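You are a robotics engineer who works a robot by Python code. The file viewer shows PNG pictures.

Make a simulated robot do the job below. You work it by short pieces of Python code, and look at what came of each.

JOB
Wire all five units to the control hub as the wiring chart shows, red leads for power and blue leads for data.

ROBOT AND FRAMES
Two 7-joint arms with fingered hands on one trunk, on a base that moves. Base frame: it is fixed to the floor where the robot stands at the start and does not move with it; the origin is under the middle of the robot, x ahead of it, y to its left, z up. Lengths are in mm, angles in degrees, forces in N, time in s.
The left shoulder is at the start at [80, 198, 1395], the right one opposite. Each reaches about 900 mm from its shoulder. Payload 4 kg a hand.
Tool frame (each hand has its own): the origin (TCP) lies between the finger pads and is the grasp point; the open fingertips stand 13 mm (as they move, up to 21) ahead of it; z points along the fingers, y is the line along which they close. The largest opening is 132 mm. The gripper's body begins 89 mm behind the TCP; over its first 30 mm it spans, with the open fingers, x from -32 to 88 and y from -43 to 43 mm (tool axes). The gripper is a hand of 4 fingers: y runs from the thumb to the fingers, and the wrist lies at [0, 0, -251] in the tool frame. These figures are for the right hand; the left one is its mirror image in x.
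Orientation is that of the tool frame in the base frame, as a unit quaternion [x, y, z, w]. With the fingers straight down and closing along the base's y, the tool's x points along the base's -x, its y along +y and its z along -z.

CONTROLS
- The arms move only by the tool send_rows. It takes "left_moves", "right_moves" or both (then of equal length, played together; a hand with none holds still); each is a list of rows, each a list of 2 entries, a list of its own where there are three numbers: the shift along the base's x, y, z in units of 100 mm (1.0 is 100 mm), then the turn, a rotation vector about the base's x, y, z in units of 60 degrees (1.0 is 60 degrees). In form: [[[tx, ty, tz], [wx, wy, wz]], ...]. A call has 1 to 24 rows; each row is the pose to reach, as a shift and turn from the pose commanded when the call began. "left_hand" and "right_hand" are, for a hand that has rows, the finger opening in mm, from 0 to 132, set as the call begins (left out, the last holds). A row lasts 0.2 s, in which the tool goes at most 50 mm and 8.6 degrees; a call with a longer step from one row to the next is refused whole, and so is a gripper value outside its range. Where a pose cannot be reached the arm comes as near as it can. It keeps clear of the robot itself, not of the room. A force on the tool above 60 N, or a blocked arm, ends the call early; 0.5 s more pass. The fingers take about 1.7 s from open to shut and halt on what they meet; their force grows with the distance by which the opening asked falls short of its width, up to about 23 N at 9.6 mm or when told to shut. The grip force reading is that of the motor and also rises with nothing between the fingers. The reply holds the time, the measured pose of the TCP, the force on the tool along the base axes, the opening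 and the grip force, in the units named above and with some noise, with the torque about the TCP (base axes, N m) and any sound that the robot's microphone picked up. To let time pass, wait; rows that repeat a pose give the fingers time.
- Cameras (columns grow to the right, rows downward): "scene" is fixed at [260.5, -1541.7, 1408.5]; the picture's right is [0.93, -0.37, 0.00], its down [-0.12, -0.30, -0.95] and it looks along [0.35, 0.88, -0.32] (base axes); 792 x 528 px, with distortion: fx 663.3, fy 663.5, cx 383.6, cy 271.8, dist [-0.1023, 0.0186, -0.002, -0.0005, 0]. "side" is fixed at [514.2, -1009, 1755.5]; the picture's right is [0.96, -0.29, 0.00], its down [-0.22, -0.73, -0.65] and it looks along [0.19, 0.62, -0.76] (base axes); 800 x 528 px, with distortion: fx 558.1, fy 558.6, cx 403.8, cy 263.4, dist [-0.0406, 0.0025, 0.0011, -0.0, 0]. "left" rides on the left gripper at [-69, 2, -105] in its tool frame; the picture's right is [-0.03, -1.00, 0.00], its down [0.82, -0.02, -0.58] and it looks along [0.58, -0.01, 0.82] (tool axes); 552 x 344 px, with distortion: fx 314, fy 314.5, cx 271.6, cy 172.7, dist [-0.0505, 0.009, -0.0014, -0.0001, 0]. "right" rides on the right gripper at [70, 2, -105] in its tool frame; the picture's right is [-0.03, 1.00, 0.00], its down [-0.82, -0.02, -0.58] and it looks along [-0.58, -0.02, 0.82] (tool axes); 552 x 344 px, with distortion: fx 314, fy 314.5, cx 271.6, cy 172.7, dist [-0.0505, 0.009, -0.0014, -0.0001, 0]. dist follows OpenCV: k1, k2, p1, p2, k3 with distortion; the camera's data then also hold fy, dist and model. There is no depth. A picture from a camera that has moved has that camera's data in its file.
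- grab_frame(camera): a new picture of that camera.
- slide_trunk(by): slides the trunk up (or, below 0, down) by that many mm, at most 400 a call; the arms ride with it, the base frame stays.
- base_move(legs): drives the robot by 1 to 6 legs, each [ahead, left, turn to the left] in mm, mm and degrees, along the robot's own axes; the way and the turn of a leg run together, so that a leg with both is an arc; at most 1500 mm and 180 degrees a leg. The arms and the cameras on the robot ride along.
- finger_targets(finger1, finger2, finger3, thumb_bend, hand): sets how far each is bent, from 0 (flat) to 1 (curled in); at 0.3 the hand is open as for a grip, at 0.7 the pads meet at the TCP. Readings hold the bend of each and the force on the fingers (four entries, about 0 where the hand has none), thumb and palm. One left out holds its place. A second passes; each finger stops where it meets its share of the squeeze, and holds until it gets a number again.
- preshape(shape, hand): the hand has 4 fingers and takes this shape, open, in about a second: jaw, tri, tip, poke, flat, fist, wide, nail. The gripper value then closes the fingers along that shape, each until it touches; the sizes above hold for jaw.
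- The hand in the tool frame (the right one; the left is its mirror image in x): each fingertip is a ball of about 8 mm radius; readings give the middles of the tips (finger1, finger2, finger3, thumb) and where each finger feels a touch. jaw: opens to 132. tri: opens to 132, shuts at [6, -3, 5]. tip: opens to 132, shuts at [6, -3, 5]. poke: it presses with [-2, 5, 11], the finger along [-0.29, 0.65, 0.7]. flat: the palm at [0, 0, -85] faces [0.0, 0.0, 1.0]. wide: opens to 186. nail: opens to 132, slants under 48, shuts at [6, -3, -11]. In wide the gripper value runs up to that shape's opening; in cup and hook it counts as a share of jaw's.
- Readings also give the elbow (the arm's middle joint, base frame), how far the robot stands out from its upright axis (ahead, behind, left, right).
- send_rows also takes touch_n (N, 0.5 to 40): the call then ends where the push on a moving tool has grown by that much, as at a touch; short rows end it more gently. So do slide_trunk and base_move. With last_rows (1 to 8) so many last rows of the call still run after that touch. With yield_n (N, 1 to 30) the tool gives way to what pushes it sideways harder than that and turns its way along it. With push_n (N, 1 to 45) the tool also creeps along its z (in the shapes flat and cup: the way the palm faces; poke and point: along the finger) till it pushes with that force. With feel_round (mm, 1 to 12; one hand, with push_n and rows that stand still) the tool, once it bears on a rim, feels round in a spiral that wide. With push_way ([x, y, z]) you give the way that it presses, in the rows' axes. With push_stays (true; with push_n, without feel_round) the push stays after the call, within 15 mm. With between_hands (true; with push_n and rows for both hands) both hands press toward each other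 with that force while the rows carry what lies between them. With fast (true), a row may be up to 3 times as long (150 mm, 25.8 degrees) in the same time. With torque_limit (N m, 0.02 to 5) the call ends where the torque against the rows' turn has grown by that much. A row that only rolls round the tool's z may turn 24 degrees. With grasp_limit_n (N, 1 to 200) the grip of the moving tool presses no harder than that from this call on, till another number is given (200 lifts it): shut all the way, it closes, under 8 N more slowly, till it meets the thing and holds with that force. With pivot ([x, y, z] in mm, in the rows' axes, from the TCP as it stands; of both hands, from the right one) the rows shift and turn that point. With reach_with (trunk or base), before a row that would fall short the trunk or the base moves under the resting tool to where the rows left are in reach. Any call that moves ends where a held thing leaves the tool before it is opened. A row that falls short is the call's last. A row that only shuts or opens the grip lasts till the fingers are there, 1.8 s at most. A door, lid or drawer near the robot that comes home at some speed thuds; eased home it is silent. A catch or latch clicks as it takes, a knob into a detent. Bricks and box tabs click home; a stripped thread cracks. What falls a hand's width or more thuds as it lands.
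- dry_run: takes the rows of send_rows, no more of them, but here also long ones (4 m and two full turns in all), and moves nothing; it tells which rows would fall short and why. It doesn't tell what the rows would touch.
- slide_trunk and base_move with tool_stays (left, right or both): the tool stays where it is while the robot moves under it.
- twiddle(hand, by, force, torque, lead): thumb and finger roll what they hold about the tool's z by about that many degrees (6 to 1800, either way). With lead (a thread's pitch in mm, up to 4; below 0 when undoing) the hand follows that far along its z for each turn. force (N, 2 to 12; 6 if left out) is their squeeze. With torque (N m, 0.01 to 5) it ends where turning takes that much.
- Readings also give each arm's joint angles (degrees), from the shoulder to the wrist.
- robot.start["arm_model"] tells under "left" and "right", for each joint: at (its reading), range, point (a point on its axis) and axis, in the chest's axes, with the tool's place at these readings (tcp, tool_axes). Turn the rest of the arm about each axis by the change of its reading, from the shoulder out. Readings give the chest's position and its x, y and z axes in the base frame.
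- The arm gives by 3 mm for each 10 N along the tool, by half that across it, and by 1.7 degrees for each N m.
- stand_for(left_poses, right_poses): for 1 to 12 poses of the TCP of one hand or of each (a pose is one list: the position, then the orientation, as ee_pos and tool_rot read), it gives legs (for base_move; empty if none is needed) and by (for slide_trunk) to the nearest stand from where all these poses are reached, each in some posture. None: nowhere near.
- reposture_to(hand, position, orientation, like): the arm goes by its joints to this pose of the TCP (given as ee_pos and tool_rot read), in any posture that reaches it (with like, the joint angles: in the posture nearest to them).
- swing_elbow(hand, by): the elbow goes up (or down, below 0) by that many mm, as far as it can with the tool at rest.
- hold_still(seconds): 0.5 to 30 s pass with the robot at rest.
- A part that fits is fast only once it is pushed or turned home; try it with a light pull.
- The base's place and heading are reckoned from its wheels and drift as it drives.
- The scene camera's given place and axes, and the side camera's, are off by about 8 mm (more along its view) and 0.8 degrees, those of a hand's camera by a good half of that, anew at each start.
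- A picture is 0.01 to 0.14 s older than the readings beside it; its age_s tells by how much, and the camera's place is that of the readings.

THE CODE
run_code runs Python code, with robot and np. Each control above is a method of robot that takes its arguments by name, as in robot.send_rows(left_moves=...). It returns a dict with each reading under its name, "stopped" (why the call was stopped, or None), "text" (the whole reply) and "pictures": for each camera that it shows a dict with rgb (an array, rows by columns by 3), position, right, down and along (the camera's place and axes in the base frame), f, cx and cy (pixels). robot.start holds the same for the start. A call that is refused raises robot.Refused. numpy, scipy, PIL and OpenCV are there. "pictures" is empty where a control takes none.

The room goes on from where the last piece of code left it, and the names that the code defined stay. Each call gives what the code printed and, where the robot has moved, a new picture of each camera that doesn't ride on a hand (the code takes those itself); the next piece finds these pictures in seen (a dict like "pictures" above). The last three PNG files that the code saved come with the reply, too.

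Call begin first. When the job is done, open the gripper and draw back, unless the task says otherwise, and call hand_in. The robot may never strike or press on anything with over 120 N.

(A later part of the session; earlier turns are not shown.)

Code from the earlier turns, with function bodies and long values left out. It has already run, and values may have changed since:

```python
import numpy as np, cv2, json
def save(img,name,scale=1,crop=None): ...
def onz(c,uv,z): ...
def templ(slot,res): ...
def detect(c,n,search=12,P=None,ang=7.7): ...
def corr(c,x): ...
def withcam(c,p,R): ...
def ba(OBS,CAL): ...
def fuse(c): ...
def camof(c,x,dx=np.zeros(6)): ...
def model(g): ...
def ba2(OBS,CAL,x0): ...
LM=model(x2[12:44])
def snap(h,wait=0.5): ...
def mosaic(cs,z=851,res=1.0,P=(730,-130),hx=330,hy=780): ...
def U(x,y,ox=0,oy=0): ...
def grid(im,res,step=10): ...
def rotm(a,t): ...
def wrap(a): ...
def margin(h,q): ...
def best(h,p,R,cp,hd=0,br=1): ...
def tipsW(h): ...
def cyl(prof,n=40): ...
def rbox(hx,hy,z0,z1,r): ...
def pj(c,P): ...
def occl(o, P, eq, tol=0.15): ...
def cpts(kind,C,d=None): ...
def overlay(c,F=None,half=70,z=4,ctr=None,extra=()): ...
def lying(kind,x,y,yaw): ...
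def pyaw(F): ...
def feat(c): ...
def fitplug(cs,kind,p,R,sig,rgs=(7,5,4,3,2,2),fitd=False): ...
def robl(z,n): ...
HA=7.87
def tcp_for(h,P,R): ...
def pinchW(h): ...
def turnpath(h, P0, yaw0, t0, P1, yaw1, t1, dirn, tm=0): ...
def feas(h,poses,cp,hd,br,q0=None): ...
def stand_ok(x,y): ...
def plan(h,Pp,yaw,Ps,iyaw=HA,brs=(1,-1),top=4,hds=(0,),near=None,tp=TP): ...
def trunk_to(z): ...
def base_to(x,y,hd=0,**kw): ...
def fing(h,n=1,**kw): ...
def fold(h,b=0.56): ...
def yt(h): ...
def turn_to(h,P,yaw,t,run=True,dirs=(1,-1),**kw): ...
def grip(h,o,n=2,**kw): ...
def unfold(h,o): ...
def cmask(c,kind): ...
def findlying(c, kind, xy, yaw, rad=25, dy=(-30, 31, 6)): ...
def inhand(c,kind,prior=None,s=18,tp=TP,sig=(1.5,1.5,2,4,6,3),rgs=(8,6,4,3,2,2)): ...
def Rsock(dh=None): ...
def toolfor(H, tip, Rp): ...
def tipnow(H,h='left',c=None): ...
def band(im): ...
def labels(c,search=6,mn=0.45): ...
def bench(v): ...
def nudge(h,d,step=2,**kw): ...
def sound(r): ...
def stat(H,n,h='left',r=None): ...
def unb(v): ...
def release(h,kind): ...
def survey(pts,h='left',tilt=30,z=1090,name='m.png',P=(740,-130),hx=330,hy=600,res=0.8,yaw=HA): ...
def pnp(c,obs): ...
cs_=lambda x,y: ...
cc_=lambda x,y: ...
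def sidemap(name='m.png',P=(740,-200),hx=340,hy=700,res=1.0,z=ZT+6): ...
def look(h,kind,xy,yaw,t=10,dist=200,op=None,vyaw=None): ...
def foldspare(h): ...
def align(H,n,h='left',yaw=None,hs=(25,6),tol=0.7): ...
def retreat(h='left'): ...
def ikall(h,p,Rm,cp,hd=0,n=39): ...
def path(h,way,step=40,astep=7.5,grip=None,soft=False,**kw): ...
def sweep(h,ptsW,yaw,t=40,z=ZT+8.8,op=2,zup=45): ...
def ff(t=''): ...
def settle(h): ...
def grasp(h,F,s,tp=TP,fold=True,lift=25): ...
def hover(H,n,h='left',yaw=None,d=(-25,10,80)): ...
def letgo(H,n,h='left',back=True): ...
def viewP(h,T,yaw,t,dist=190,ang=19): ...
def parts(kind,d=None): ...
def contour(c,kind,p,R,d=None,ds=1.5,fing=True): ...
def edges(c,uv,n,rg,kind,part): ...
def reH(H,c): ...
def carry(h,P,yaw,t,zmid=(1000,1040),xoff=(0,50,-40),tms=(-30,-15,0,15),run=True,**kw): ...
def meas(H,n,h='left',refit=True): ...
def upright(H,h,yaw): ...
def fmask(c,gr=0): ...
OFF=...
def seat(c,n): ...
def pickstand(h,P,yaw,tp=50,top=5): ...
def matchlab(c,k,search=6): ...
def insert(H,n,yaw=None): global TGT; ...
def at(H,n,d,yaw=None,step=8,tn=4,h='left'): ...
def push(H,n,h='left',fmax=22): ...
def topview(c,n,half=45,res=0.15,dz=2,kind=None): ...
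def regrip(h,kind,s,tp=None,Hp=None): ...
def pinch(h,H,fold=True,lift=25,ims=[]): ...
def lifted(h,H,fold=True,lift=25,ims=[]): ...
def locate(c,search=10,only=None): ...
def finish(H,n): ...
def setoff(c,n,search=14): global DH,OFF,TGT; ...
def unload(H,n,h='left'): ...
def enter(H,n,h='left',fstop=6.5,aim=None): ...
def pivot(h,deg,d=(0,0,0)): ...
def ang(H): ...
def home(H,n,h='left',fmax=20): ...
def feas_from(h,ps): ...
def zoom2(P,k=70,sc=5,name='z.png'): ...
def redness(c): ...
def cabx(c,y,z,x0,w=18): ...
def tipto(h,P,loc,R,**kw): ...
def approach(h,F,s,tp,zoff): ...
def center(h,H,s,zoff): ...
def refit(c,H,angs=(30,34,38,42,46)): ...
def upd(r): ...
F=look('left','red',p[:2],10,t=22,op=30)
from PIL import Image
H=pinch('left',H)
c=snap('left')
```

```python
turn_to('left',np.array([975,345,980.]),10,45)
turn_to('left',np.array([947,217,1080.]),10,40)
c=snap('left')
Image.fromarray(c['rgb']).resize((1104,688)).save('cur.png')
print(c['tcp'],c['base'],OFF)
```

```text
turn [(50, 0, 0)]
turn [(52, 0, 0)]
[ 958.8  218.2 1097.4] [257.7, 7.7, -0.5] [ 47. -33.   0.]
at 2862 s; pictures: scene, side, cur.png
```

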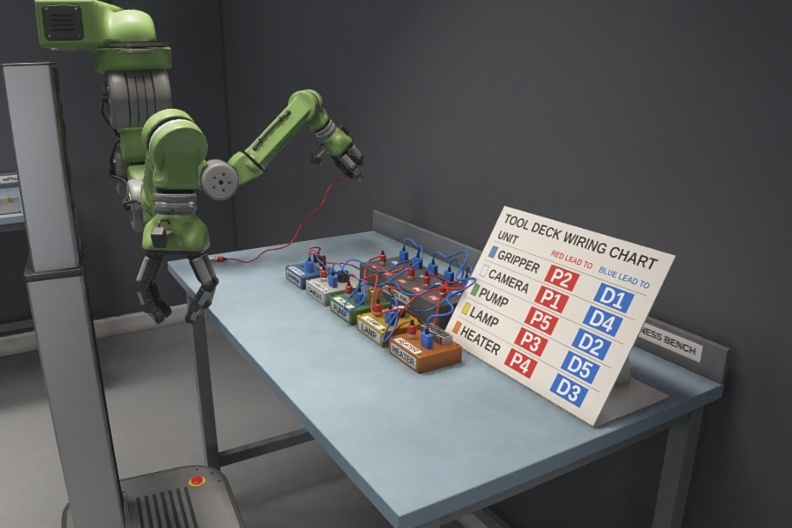

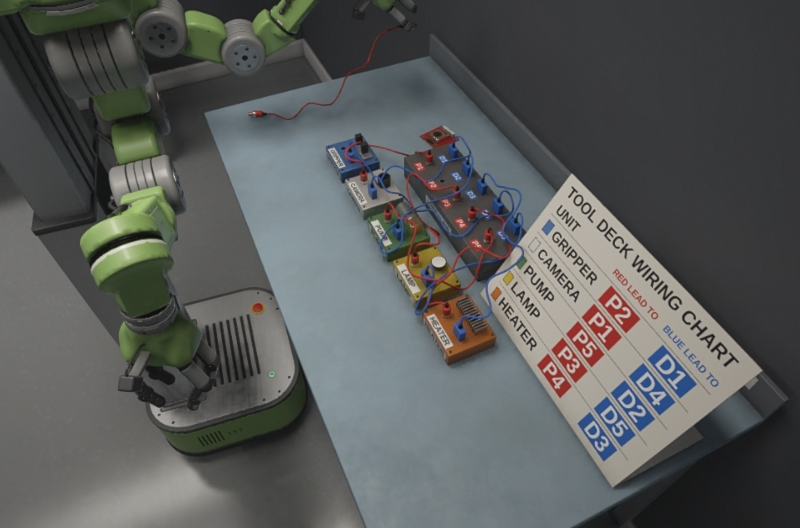

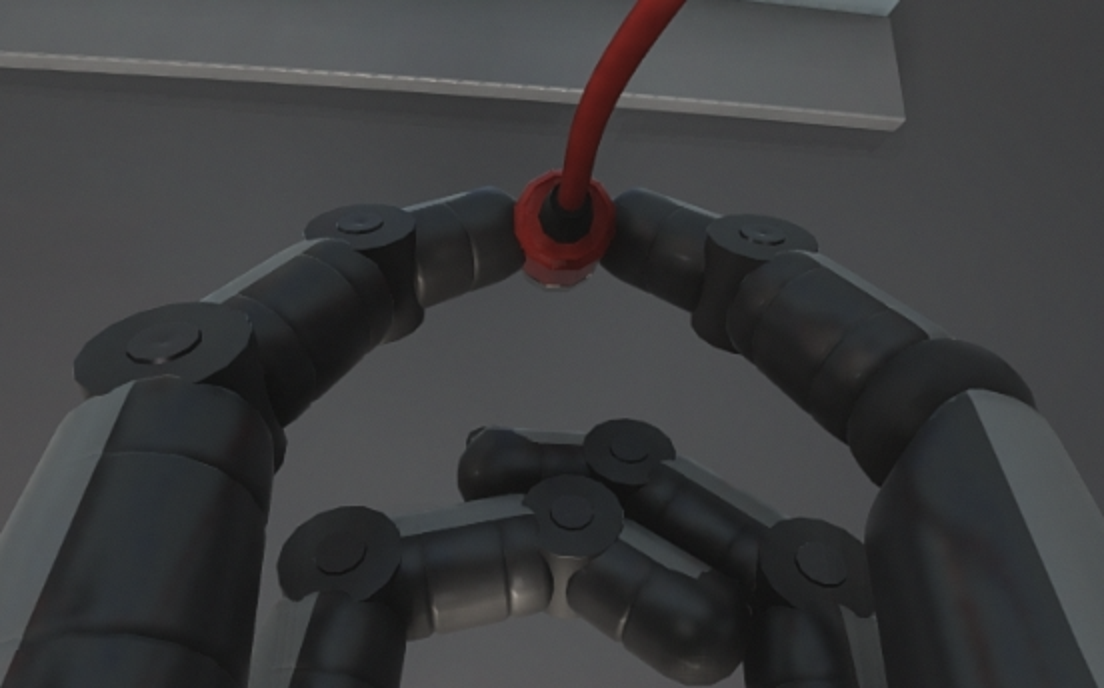

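```python
for P in ([940,170,1100],[920,150,1100],[900,120,1120]):
    try:
        r=carry('left',np.array(P,float),HA+180,-38,zmid=(1080,1120),run=False)
        print(P,str(r)[:200])
    except Exception as e: print(P,'ERR',e)
r=robot.hold_still(seconds=0.5)
print([k for k in r.keys()])
print(r['text'][:1500])
```

```text
carry [[15.3, 177.9, -15.0, 1080.0, 0.0, 0.0], [13.5, 177.9, 0.0, 1080.0, 0.0, 0.2]]
[940, 170, 1100] None
carry [[13.1, 177.9, -15.0, 1080.0, 0.0, 0.0]]
[920, 150, 1100] None
carry [[8.4, 177.9, -15.0, 1080.0, 0.0, 0.0], [2.2, 177.9, -30.0, 1120.0, 0.0, 0.0]]
[900, 120, 1120] None
['stopped', 'text', 'time', 'left_ee_pos', 'left_tool_rot', 'left_wrist_force', 'left_mean force', 'left_wrist_torque', 'left_opening', 'left_gripper_force', 'left_shape', 'left_bend', 'left_finger forces', 'left_fingertips', 'left_touch', 'left_joint angles', 'left_elbow', 'right_ee_pos', 'right_tool_rot', 'right_wrist_force', 'right_mean force', 'right_wrist_torque', 'right_opening', 'right_gripper_force', 'right_shape', 'right_bend', 'right_finger forces', 'right_fingertips', 'right_joint angles', 'right_elbow', 'trunk travel left (down, up)', 'robot x, y, heading', 'stands out', 'chest position', 'chest axes', 'stops so far', 'pictures']
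time: 2862.2
left_ee_pos: [958.8, 218.3, 1097.4]
left_tool_rot: [0.936, 0.082, 0.341, -0.03]
left_wrist_force: [-0.1, -0.7, 1.2]
left_mean force: [-0.08, -0.08, -0.3]
left_wrist_torque: [-0.01, -0.01, -0.02]
left_opening: 11.0
left_gripper_force: 21.9
left_shape: fingers
left_bend: [0.68, 1.0, 0.83, 0.38]
left_finger forces: [21.6, 0.1, 0.1, 0.0, 21.6, 0.0]
left_fingertips: [[-17.6, 11.9, 3.8], [17.5, -20.7, -43.9], [17.7, 9.4, -16.2], [-17.5, -12.9, 5.8]]
left_touch: [[-18.0, 7.7, 3.8], -, -, [-17.9, -8.8, 6.0]]
left_joint angles: [-1.1, 19.7, 30.7, 82.7, 30.4, -114.5, -43.4]
left_elbow: [549.5, 200.6, 1108.5]
right_ee_pos: [330.8, -579.9, 1049.8]
right_tool_rot: [-0.552, 0.831, -0.021, -0.069]
right_wrist_force: [0.1, 0.1, -0.1]
right_mean force: [-0.05, 0.11, 0.18]
right_wrist_torque: [-0.01, -0.02, 0.02]
right_opening: 29.7
right_gripper_force: 0.0
right_shape: jaw
right_bend: [0.61, 0.61, 0.61, 0.61]
right_finger forces: [0.1, 0.1, 0.0, 0.0, 0.0, 0.0]
right_fingertips: [[18.2, 23.4, 5.5], [-17.8, 22.8, 5.8], [-18.4, -23.1, 4.8], [17.6, -23.3, 5.2]]
right_joint angles: [86.8, -27.2, 91.8, 59.7, 100.1, 163.4, -141.6]
right_elbow: [339.6, -278.3, 1155.3]
trunk travel left (down, up): [-755.0, 85.0]
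robot x, y, heading: [257.7, 7.7, -0.5]
stands out: [716.0, 275.0, 275.0, 665.0]
chest position: [260.5, 6.8, 1345.1]
chest axes: [[0.9999, -0.0125, -0.0016], [0.0125, 0.9999, 0.0008], [0.0016, -0.0008, 1.0]]
stops so far: 3
at 2862 s; pictures: scene, side
```

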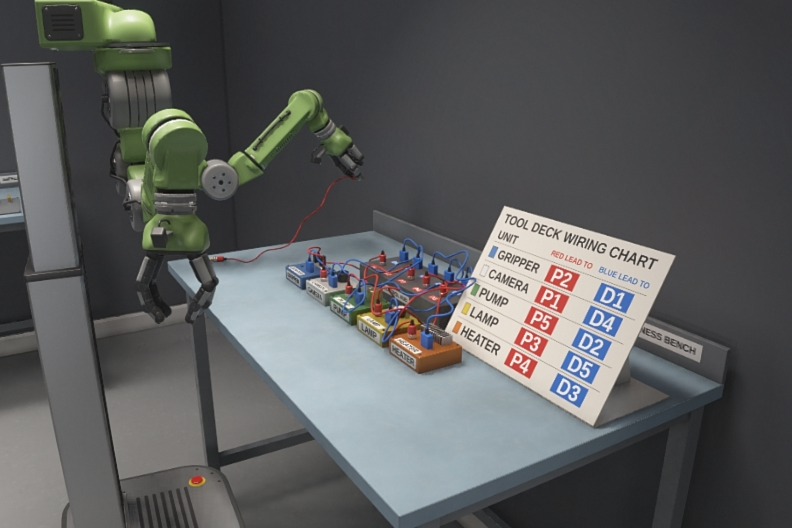

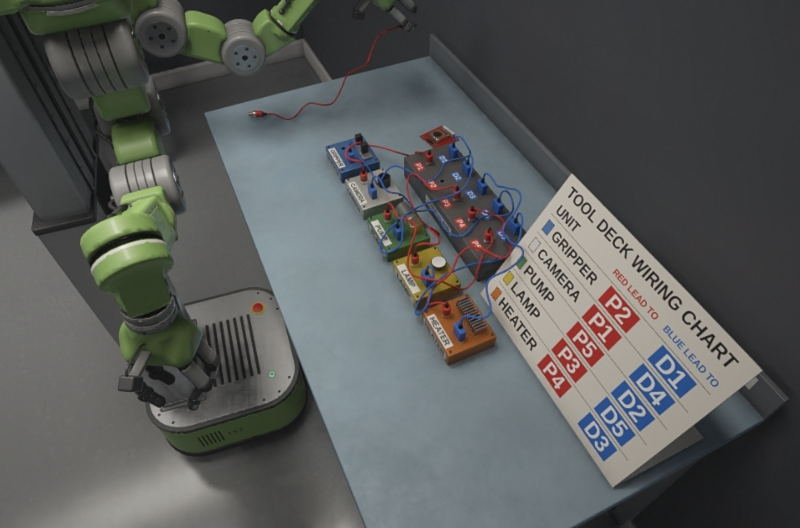

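```python
O=np.array([30,-28,0.])
for P,y in (([808,270,859],100),([760,280,859],108),([700,260,859],115),([600,250,859],128)):
    print(P,y)
    try:
        res=plan('left',np.array(P)+O,y,LM['Gp']+O,iyaw=HA-22,brs=(-1,),top=3,tp=53)
        print(res if res is None else np.round(np.array([np.array(r[:5],float) for r in res]),1))
    except Exception as e: print('ERR',e)
print({k:np.round(v) for k,v in LM.items()})
```

```text
[808, 270, 859] 100
left br -1 cands 4 [(19.9, 20, 300, -430, 1330, 0, -1, 1), (14.4, 30, 300, -360, 1330, 0, -1, 1)]
[[  19.9   20.   300.  -430.  1330. ]
 [  14.4   30.   300.  -360.  1330. ]]
[760, 280, 859] 108
left br -1 cands 5 [(22.6, 26, 300, -360, 1380, 0, -1, 1), (13.1, 13, 250, -360, 1330, 0, -1, 1), (12.1, 30, 300, -360, 1330, 0, -1, 1)]
[[  22.6   26.   300.  -360.  1380. ]
 [  13.1   13.   250.  -360.  1330. ]
 [  12.1   30.   300.  -360.  1330. ]]
[700, 260, 859] 115
left br -1 cands 20 [(27.0, 27, 300, -360, 1420, 0, -1, 1), (20.3, 20, 250, -360, 1380, 0, -1, 1), (16.7, 24, 250, -430, 1330, 0, -1, 1)]
[[  27.    27.   300.  -360.  1420. ]
 [  20.3   20.   250.  -360.  1380. ]
 [  16.7   24.   250.  -430.  1330. ]
 [  12.9   30.   300.  -360.  1330. ]
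 [  11.4   37.   300.  -430.  1330. ]
 [   9.    26.   200.  -290.  1330. ]
 [   5.6   27.   250.  -290.  1330. ]
 [   5.5   28.   200.  -220.  1330. ]]
[600, 250, 859] 128
left br -1 cands 38 [(26.1, 26, 300, -500, 1380, 0, -1, 1), (23.3, 27, 300, -360, 1420, 0, -1, 1), (20.0, 40, 300, -500, 1330, 0, -1, 1)]
[[  26.1   26.   300.  -500.  1380. ]
 [  23.3   27.   300.  -360.  1420. ]
 [  20.    40.   300.  -500.  1330. ]
 [  20.    32.   250.  -360.  1380. ]
 [  18.7   21.   250.  -500.  1330. ]
 [  16.    28.   300.  -360.  1380. ]
 [  13.8   27.   250.  -290.  1380. ]
 [  12.8   35.   250.  -430.  1330. ]
 [  10.2   37.   300.  -430.  1330. ]
 [   9.1   13.   150.  -360.  1330. ]
 [   6.8   22.   150.  -220.  1380. ]
 [   6.4   30.   300.  -360.  1330. ]
 [   4.4   33.   250.  -360.  1330. ]
 [   1.9   27.   200.  -150.  1420. ]]
{'P1': array([866., -69., 909.]), 'D1': array([927., -61., 909.]), 'P2': array([ 875., -135.,  909.]), 'D2': array([ 936., -126.,  909.]), 'P3': array([ 884., -200.,  909.]), 'D3': array([ 945., -192.,  909.]), 'P4': array([ 893., -266.,  909.]), 'D4': array([ 954., -257.,  909.]), 'P5': array([ 902., -331.,  909.]), 'D5': array([ 963., -322.,  909.]), 'Gp': array([694.,  73., 885.]), 'Gd': array([701.,  23., 885.]), 'Cp': array([712., -61., 885.]), 'Cd': array([ 719., -111.,  885.]), 'Up': array([ 731., -195.,  885.]), 'Ud': array([ 738., -245.,  885.]), 'Lp': array([ 749., -329.,  885.]), 'Ld': array([ 756., -379.,  885.]), 'Hp': array([ 768., -463.,  885.]), 'Hd': array([ 775., -512.,  885.])}
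at 2862 s; pictures: none, as the robot has not moved
```

```python
turn_to('left',np.array([985,285,1170.]),10,50)
turn_to('left',np.array([990,300,1250.]),10,58)
SD=robot.grab_frame(camera='side')['pictures']['side']
Image.fromarray(SD['rgb'][0:220,180:480]).resize((1200,880),Image.BICUBIC).save('cur.png')
```

```text
turn [(51, 0, 0)]
turn [(55, 0, 0)]
at 2867 s; pictures: scene, side, cur.png
```

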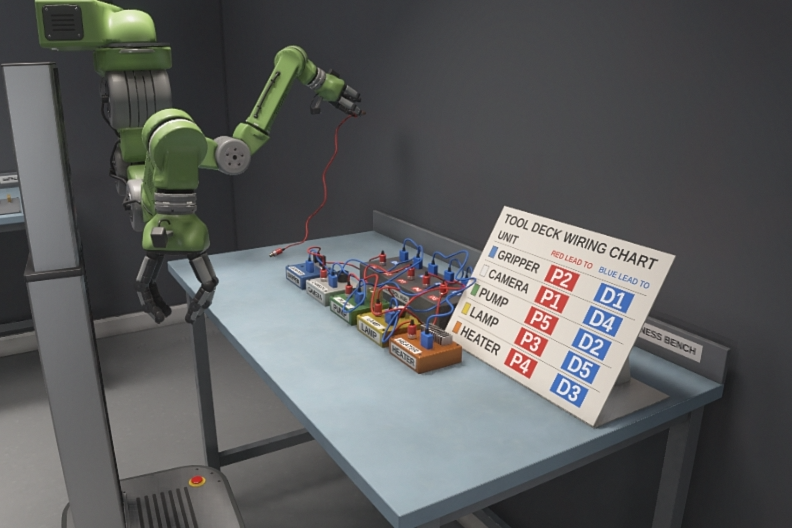

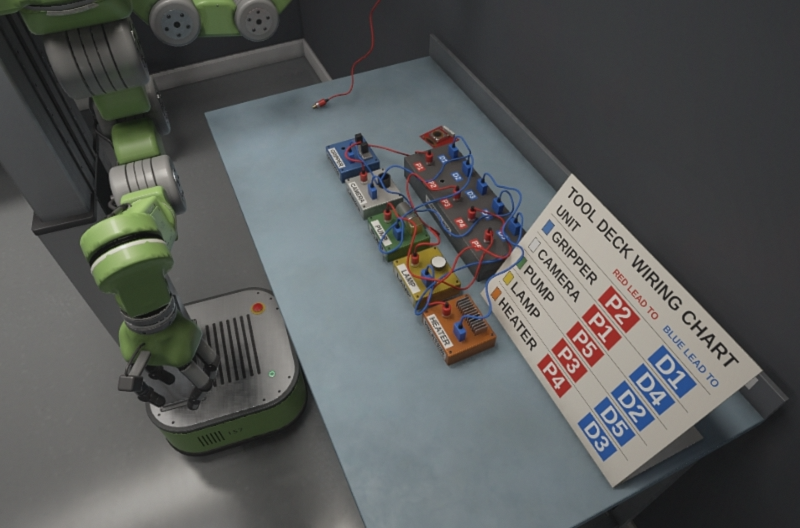

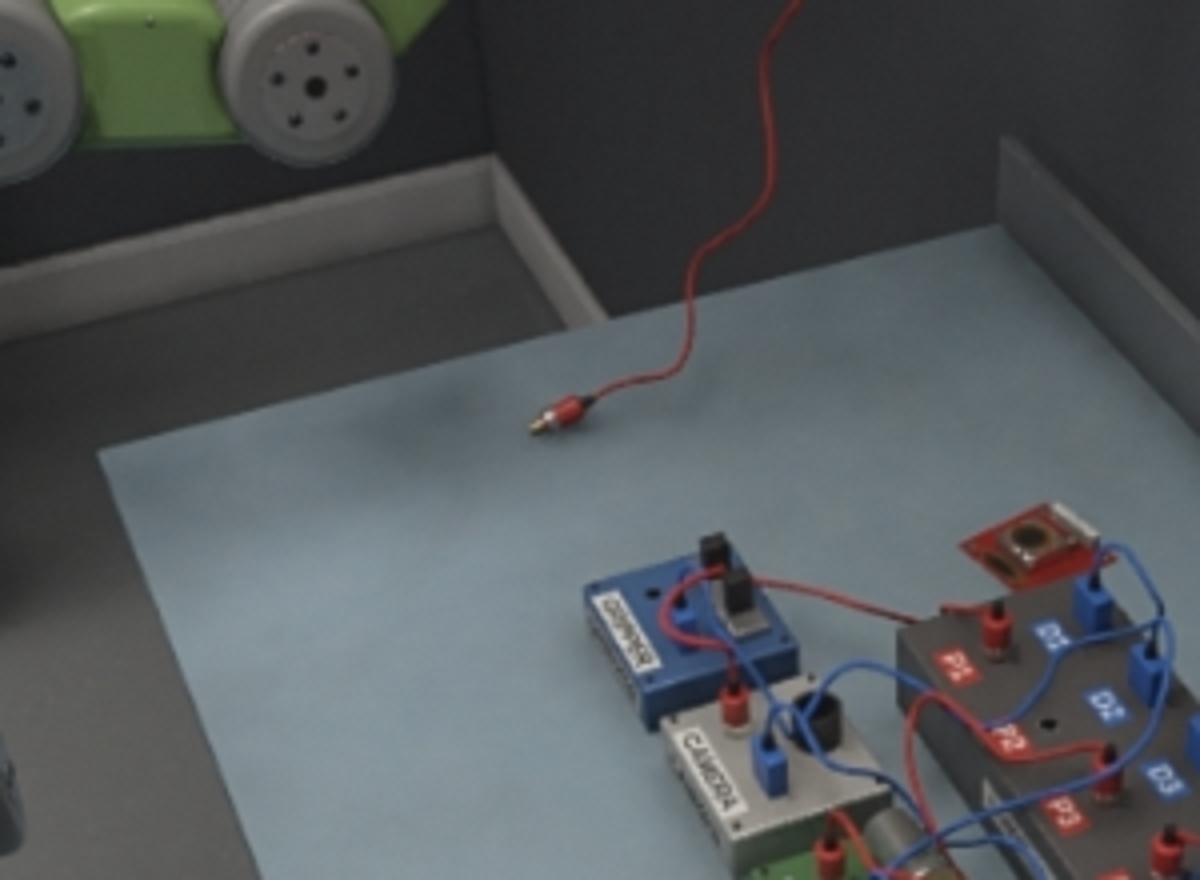

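```python
print(onz(SD,(320,103),859))
turn_to('left',np.array([960,150,1200.]),10,45)
SD=robot.grab_frame(camera='side')['pictures']['side']
carry('left',np.array([950,140,1130.]),HA+180,-38,zmid=(1100,1140,1180),run=False)
Image.fromarray(SD['rgb'][0:220,180:480]).resize((1200,880),Image.BICUBIC).save('cur.png')
```

```text
[676.   344.37 859.  ]
turn [(44, 0, 0)]
carry [[15.3, 177.7, -15.0, 1100.0, 0.0, 0.0], [8.8, 177.7, 0.0, 1100.0, 0.0, 0.2]]
at 2872 s; pictures: scene, side, cur.png
```

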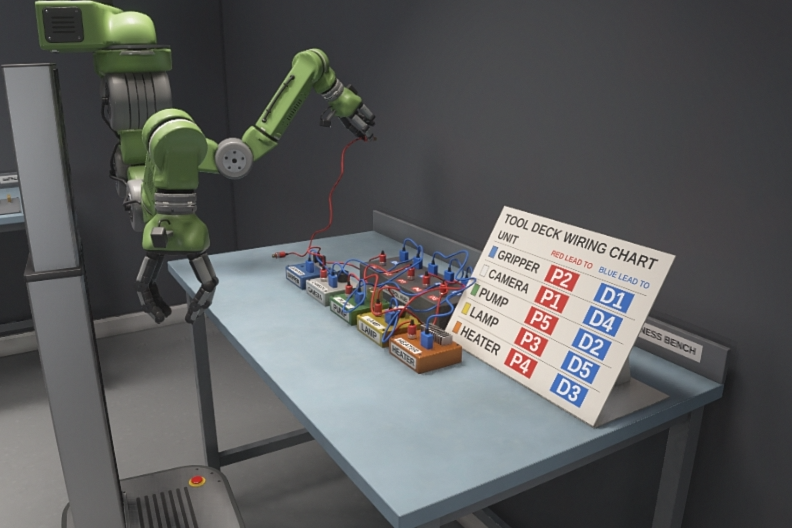

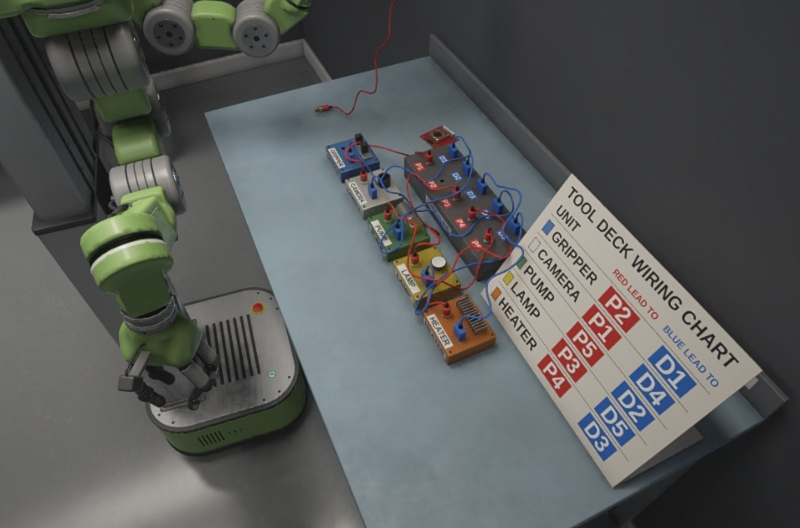

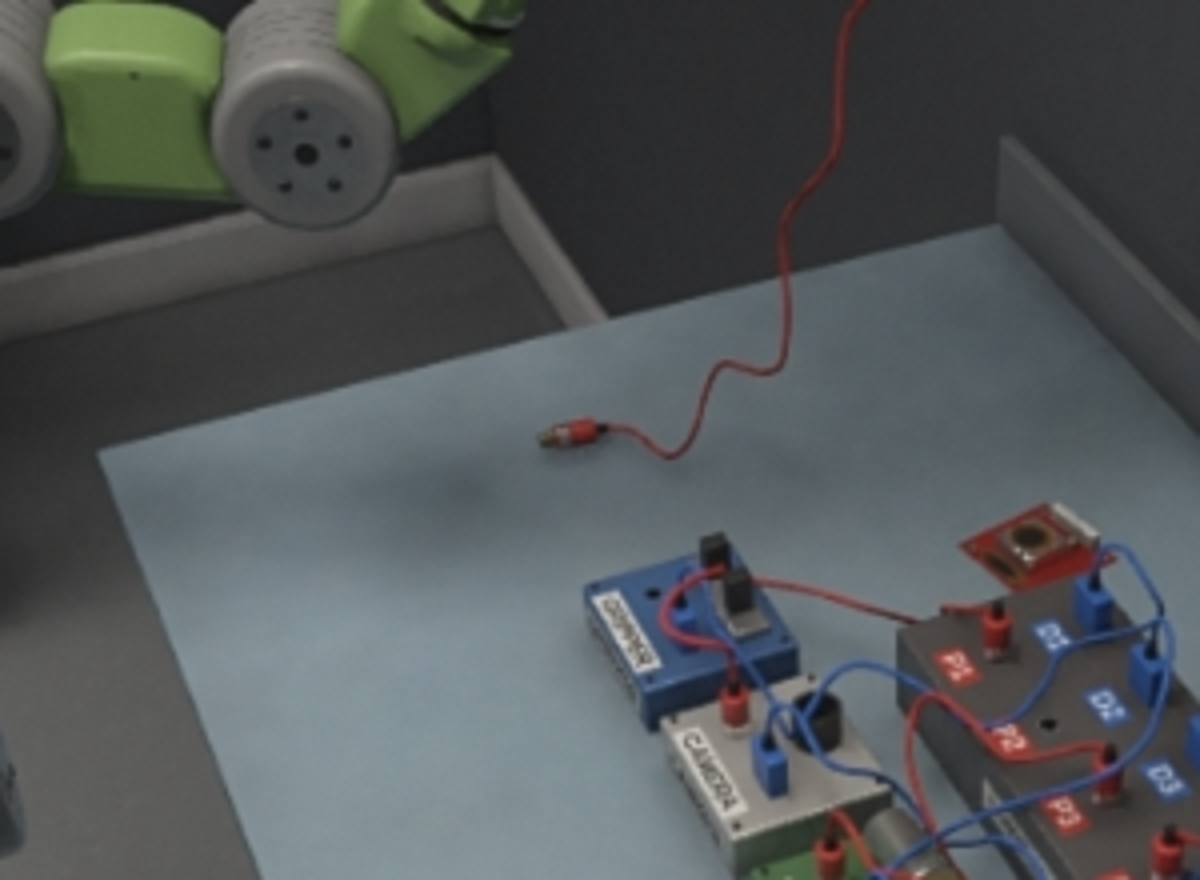

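```python
carry('left',np.array([1000,140,1085.]),HA+180,-38,zmid=(1100,1140))
c=snap('left')
Image.fromarray(c['rgb']).resize((1104,688)).save('cur.png')
print(c['tcp'])
```

```text
carry [[19.3, 177.7, 0.0, 1100.0, 0.0, 0.0], [15.8, 177.7, 0.0, 1140.0, 0.0, 0.0]]
[ 982.7  137.5 1078.6]
at 2884 s; pictures: scene, side, cur.png
```

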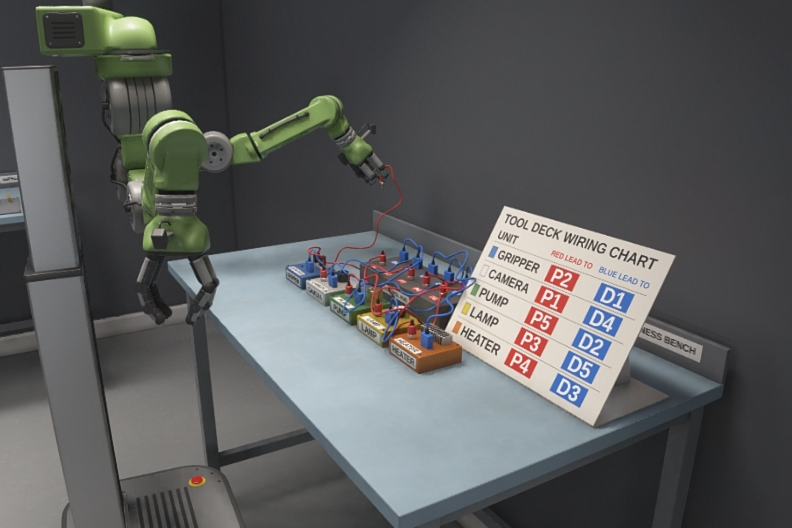

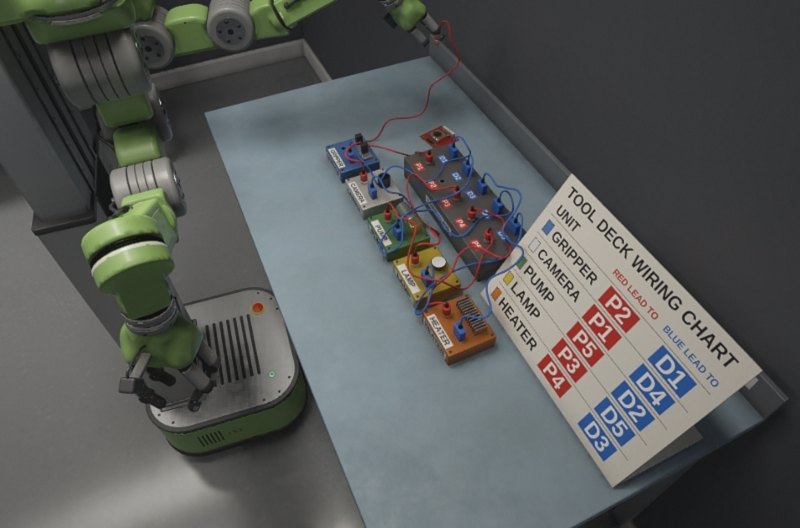

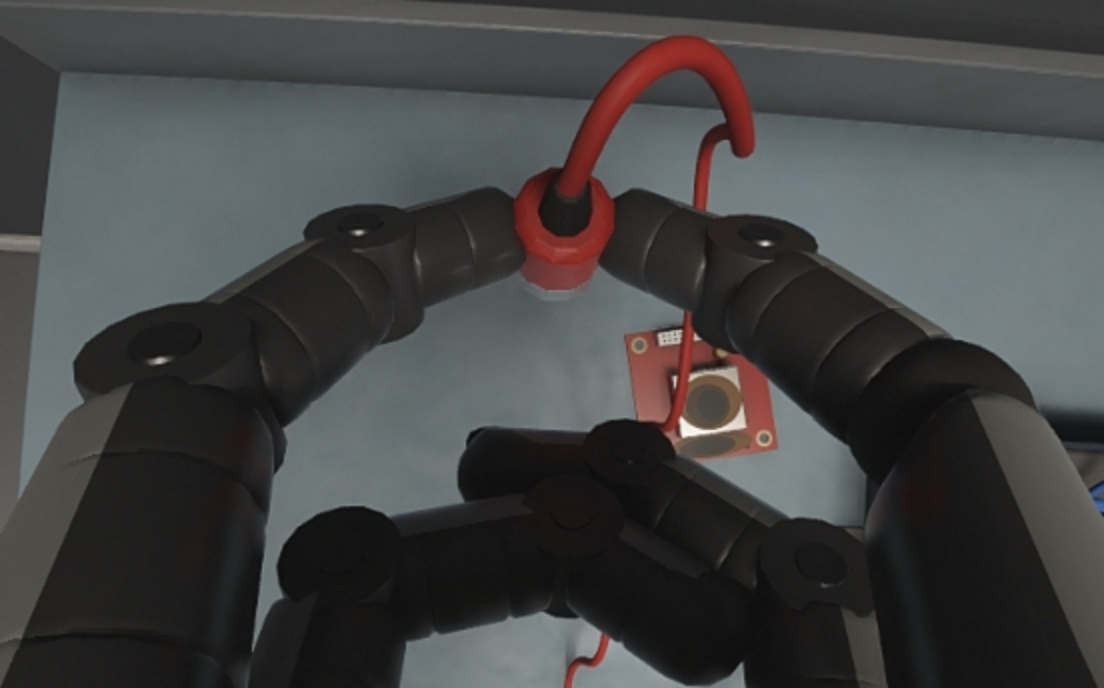

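```python
SD=robot.grab_frame(camera='side')['pictures']['side']
SC=robot.grab_frame(camera='scene')['pictures']['scene']
a=Image.fromarray(SD['rgb'][90:200,300:450]).resize((1200,880),Image.BICUBIC); a.save('a.png')
b=Image.fromarray(SC['rgb'][210:310,270:410]).resize((1120,800),Image.BICUBIC); b.save('b.png')
```

```text
at 2884 s; pictures: a.png, b.png
```

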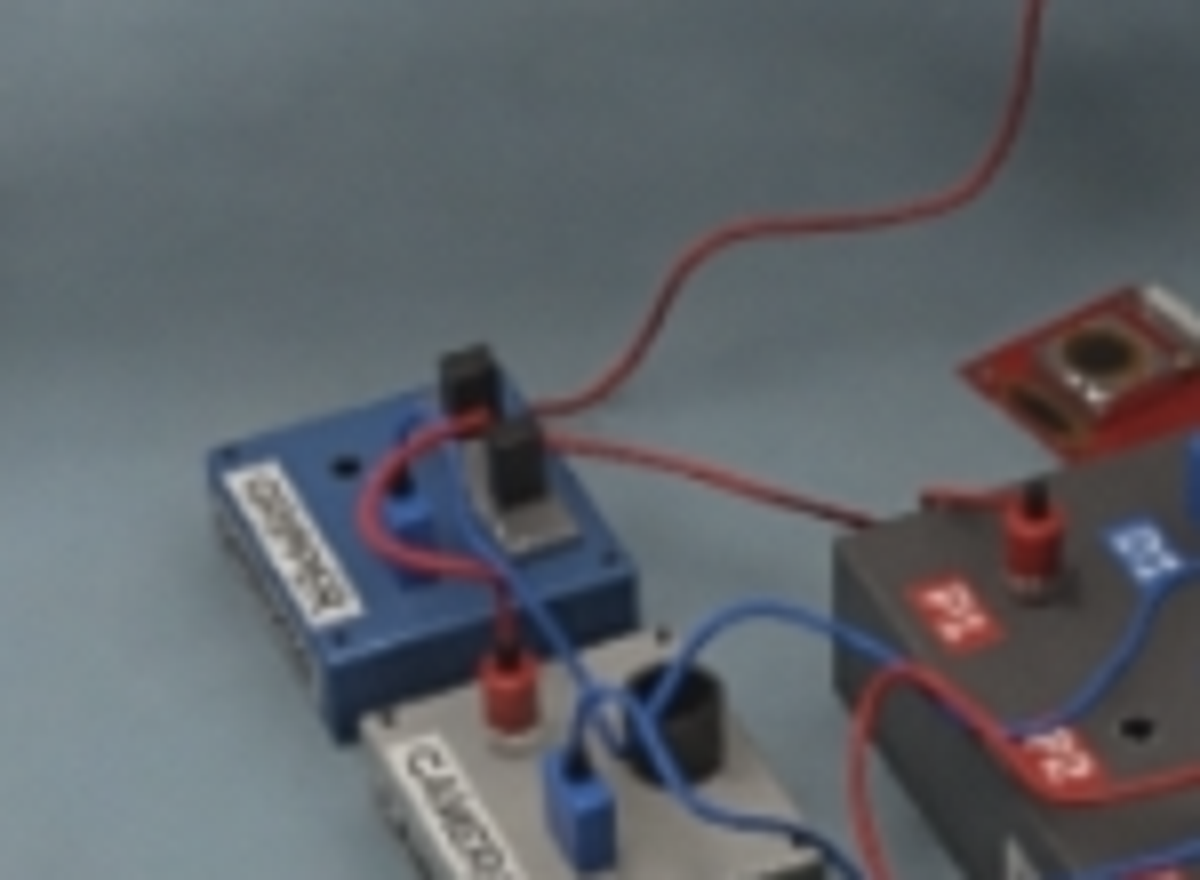

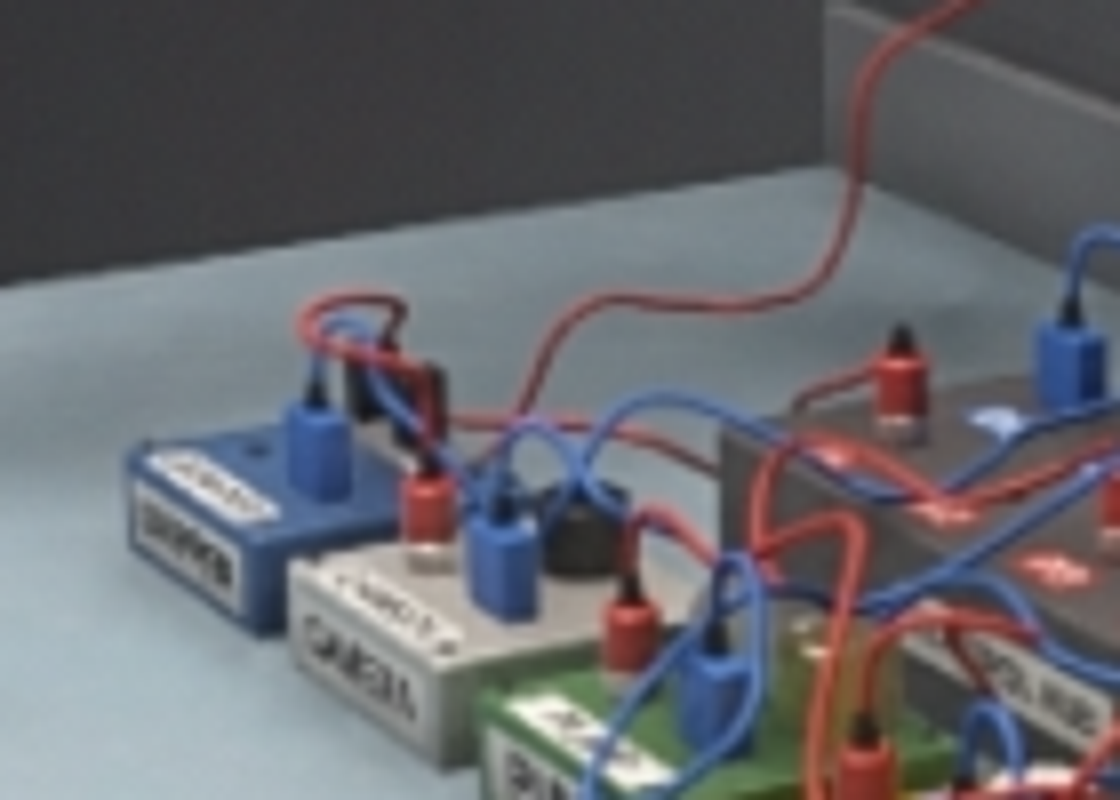

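```python
def sidecrop(box=(240,0,480,200),k=5,name='cur.png'):
    global SD
    SD=robot.grab_frame(camera='side')['pictures']['side']
    x0,y0,x1,y1=box
    Image.fromarray(SD['rgb'][y0:y1,x0:x1]).resize(((x1-x0)*k,(y1-y0)*k),Image.BICUBIC).save(name)
turn_to('left',np.array([960,330,1130.]),HA+180,-45)
sidecrop(name='a.png')
turn_to('left',np.array([930,380,1220.]),HA+180,-55)
sidecrop(name='b.png')
```

```text
turn [(37, 0, 0)]
turn [(50, 0, 0)]
at 2889 s; pictures: scene, side, a.png, b.png
```

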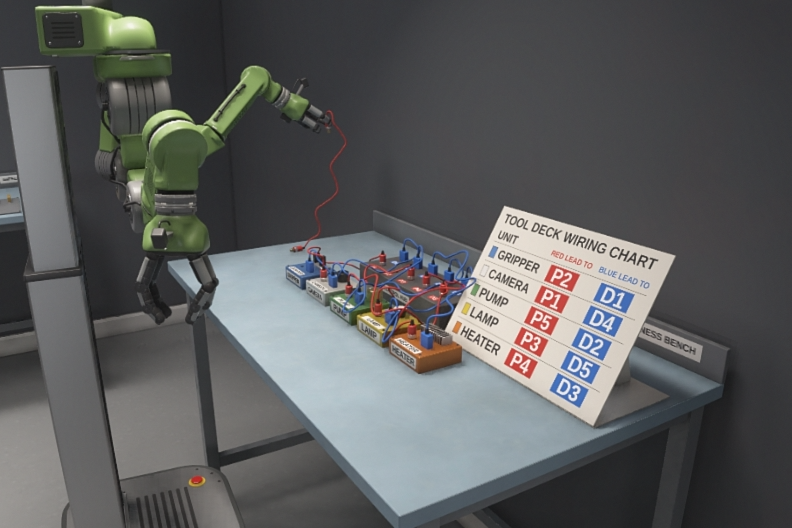

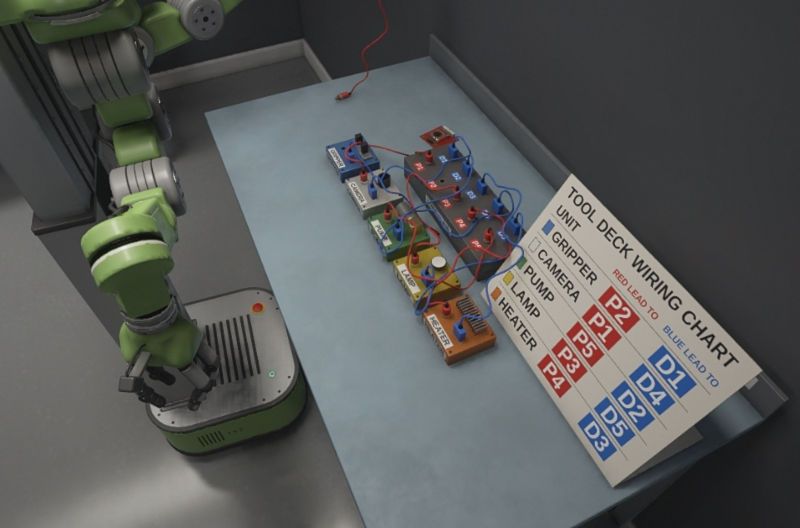

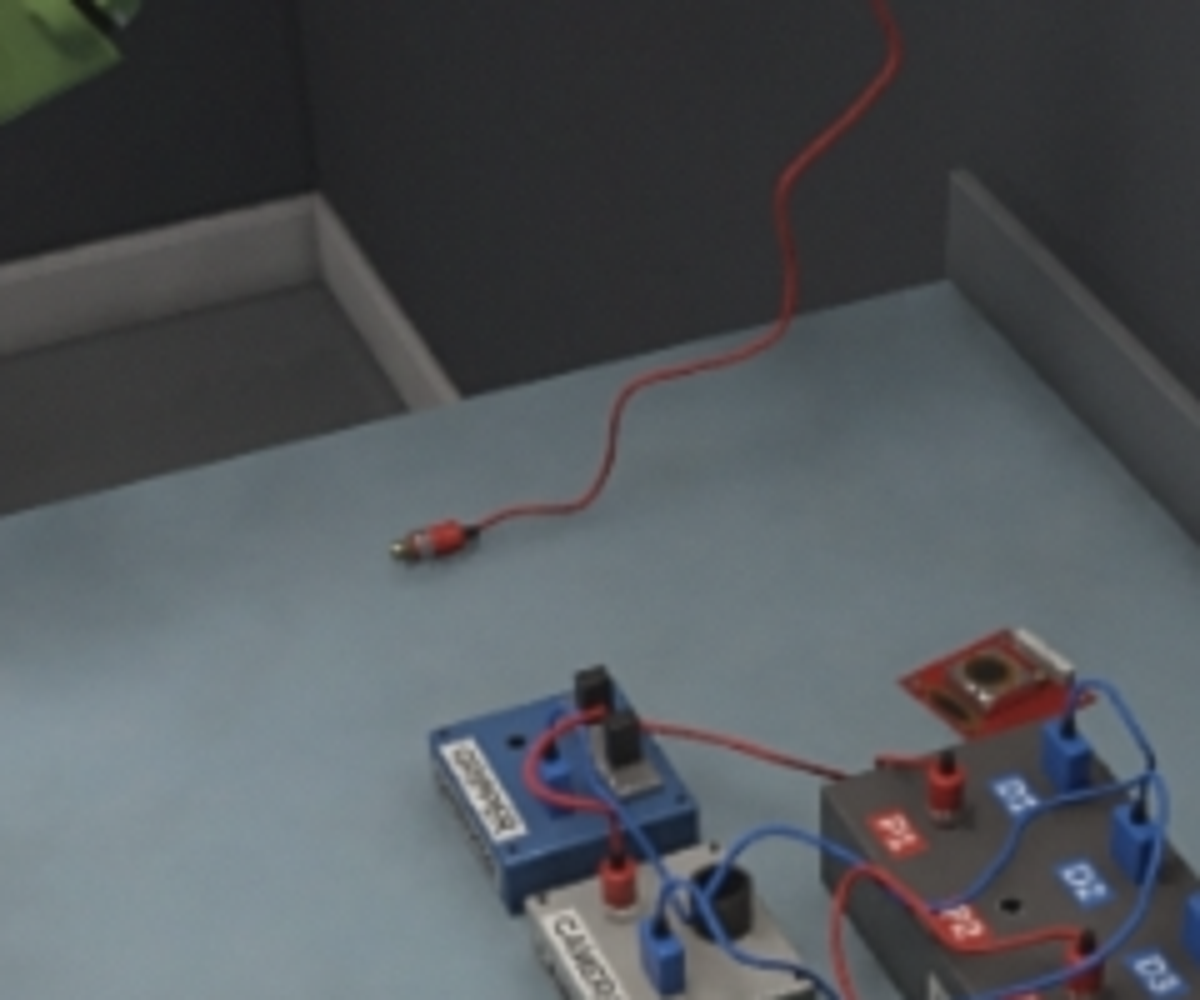

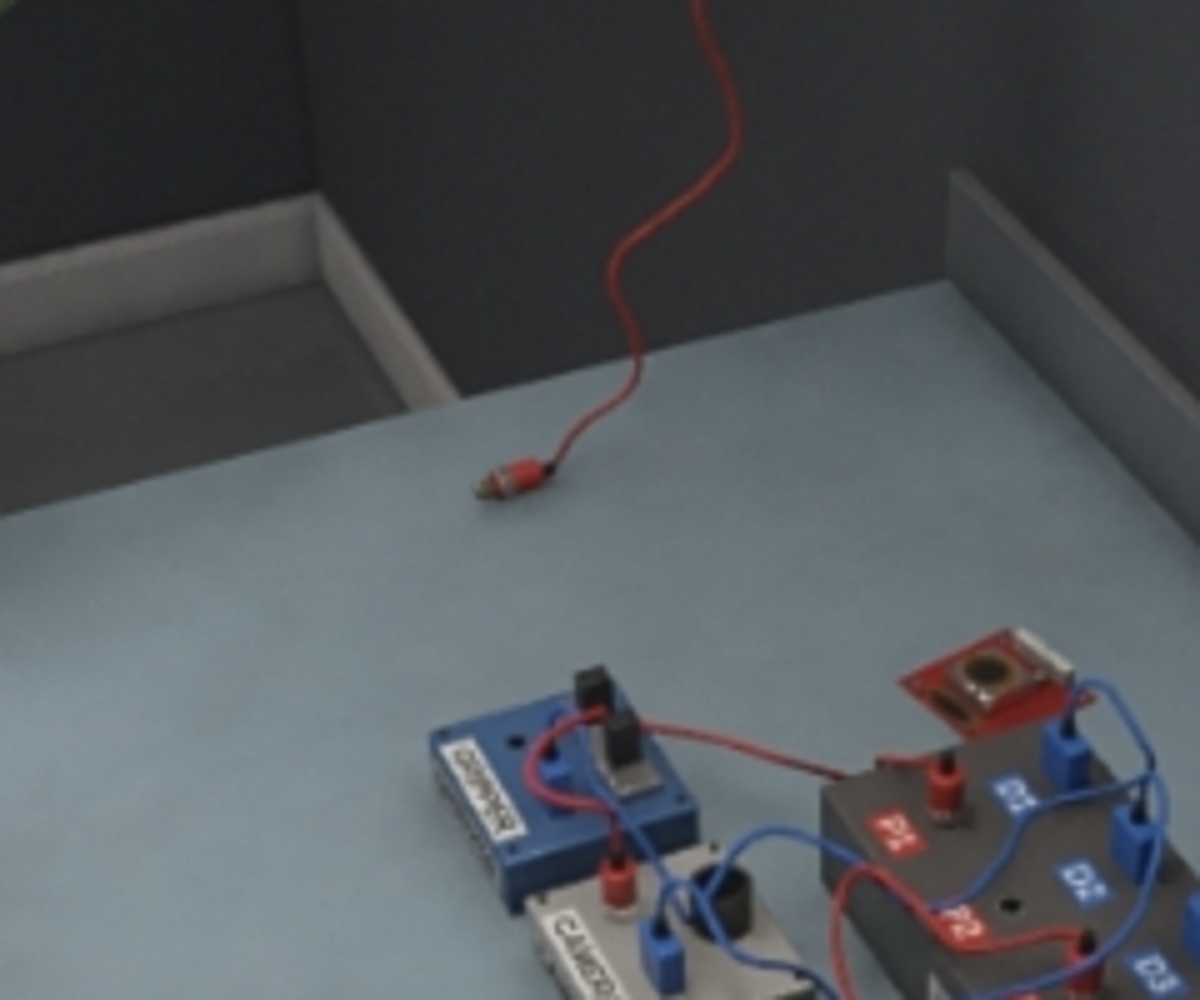

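```python
print(onz(SD,(342,96),859))
turn_to('left',np.array([890,340,1290.]),HA+180,-65)
robot.hold_still(seconds=1.5)
sidecrop(name='a.png')
SC=robot.grab_frame(camera='scene')['pictures']['scene']
b=Image.fromarray(SC['rgb'][140:290,240:400]).resize((960,900),Image.BICUBIC); b.save('b.png')
```

```text
[742.35 360.15 859.  ]
turn [(-1, 0, 0)]
Traceback (most recent call last):
  File "code224", line 2, in <module>
    turn_to('left',np.array([890,340,1290.]),HA+180,-65)
    ~~~~~~~^^^^^^^^^^^^^^^^^^^^^^^^^^^^^^^^^^^^^^^^^^^^^
  File "code26", line 30, in turn_to
    if o[0][1]<=0: raise Halt('no wrist path')
                   ^^^^^^^^^^^^^^^^^^^^^^^^^^^
Halt: no wrist path
at 2889 s; pictures: none, as the robot has not moved
```

```python
turn_to('left',np.array([920,325,1220.]),HA+180,-52)
r=robot.hold_still(seconds=0.5); print(r['trunk travel left (down, up)'],r['chest position'])
trunk_to(r['chest position'][2]+min(75,r['trunk travel left (down, up)'][1]-8))
r=robot.hold_still(seconds=1.5); print(r['left_ee_pos'],r['chest position'])
sidecrop(name='a.png')
SC=robot.grab_frame(camera='scene')['pictures']['scene']
b=Image.fromarray(SC['rgb'][140:290,240:400]).resize((960,900),Image.BICUBIC); b.save('b.png')
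```

```text
turn [(-1, 0, 0)]
Traceback (most recent call last):
  File "code225", line 1, in <module>
    turn_to('left',np.array([920,325,1220.]),HA+180,-52)
    ~~~~~~~^^^^^^^^^^^^^^^^^^^^^^^^^^^^^^^^^^^^^^^^^^^^^
  File "code26", line 30, in turn_to
    if o[0][1]<=0: raise Halt('no wrist path')
                   ^^^^^^^^^^^^^^^^^^^^^^^^^^^
Halt: no wrist path
at 2889 s; pictures: none, as the robot has not moved
```

```python
r=robot.base_move(legs=[[-105,0,0]],tool_stays='left'); print(r['stopped'],r['left_ee_pos'],r['robot x, y, heading'],r['left_joint angles'])
import types
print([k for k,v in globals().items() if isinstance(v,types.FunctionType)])
```

```text
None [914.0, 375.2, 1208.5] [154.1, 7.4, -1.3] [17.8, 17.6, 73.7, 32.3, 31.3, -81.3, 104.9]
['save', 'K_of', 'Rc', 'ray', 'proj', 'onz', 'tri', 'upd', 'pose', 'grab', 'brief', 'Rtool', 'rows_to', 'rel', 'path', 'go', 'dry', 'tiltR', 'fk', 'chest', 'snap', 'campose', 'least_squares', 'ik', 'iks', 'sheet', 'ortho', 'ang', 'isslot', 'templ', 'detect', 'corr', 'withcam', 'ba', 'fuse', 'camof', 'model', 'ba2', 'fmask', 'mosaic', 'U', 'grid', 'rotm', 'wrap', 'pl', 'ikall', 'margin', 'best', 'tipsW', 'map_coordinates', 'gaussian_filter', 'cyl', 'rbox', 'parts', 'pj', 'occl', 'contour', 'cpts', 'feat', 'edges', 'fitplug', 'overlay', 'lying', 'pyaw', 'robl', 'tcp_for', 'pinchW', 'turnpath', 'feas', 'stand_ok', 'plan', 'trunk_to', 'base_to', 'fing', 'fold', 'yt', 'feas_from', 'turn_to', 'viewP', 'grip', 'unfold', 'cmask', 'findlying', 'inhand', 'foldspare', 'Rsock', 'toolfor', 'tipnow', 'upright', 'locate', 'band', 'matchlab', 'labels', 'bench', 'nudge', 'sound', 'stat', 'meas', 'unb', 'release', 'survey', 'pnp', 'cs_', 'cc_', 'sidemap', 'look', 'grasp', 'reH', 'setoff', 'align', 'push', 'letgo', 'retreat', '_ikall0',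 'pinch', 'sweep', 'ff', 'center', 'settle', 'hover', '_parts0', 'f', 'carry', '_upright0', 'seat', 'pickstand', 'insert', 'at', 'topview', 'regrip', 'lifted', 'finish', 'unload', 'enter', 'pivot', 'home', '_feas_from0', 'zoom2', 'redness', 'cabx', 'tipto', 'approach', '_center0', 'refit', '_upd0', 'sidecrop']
at 2894 s; pictures: scene, side
```

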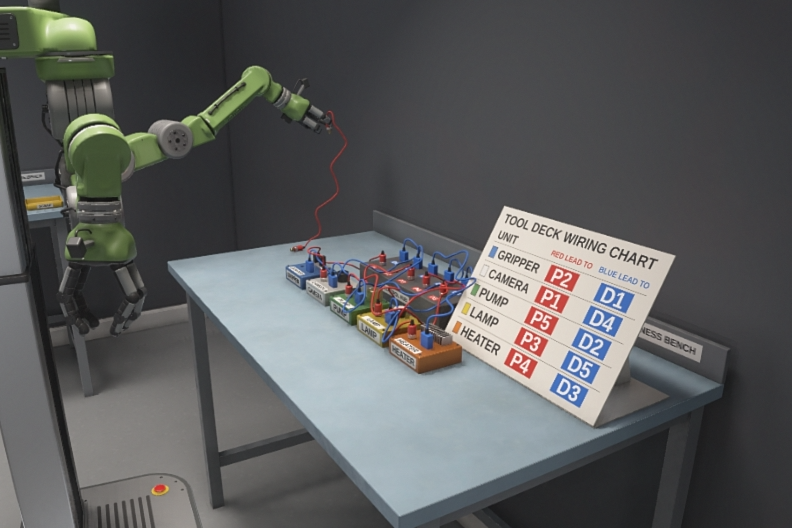

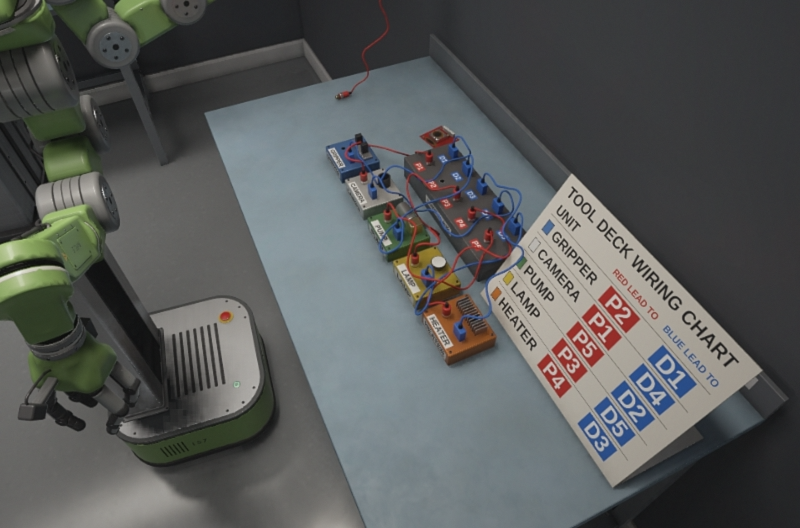

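```python
upd(r)
turn_to('left',np.array([890,345,1250.]),HA+180,-58)
turn_to('left',np.array([865,335,1305.]),HA+180,-62)
r=robot.hold_still(seconds=1.5); print(r['left_ee_pos'],r['chest position'])
sidecrop(name='a.png')
SC=robot.grab_frame(camera='scene')['pictures']['scene']
b=Image.fromarray(SC['rgb'][140:290,240:400]).resize((960,900),Image.BICUBIC); b.save('b.png')
```

```text
turn [(52, 0, 0)]
turn [(49, 0, 0)]
[853.8, 334.2, 1291.4] [153.5, 8.7, 1332.9]
at 2901 s; pictures: scene, side, a.png, b.png
```

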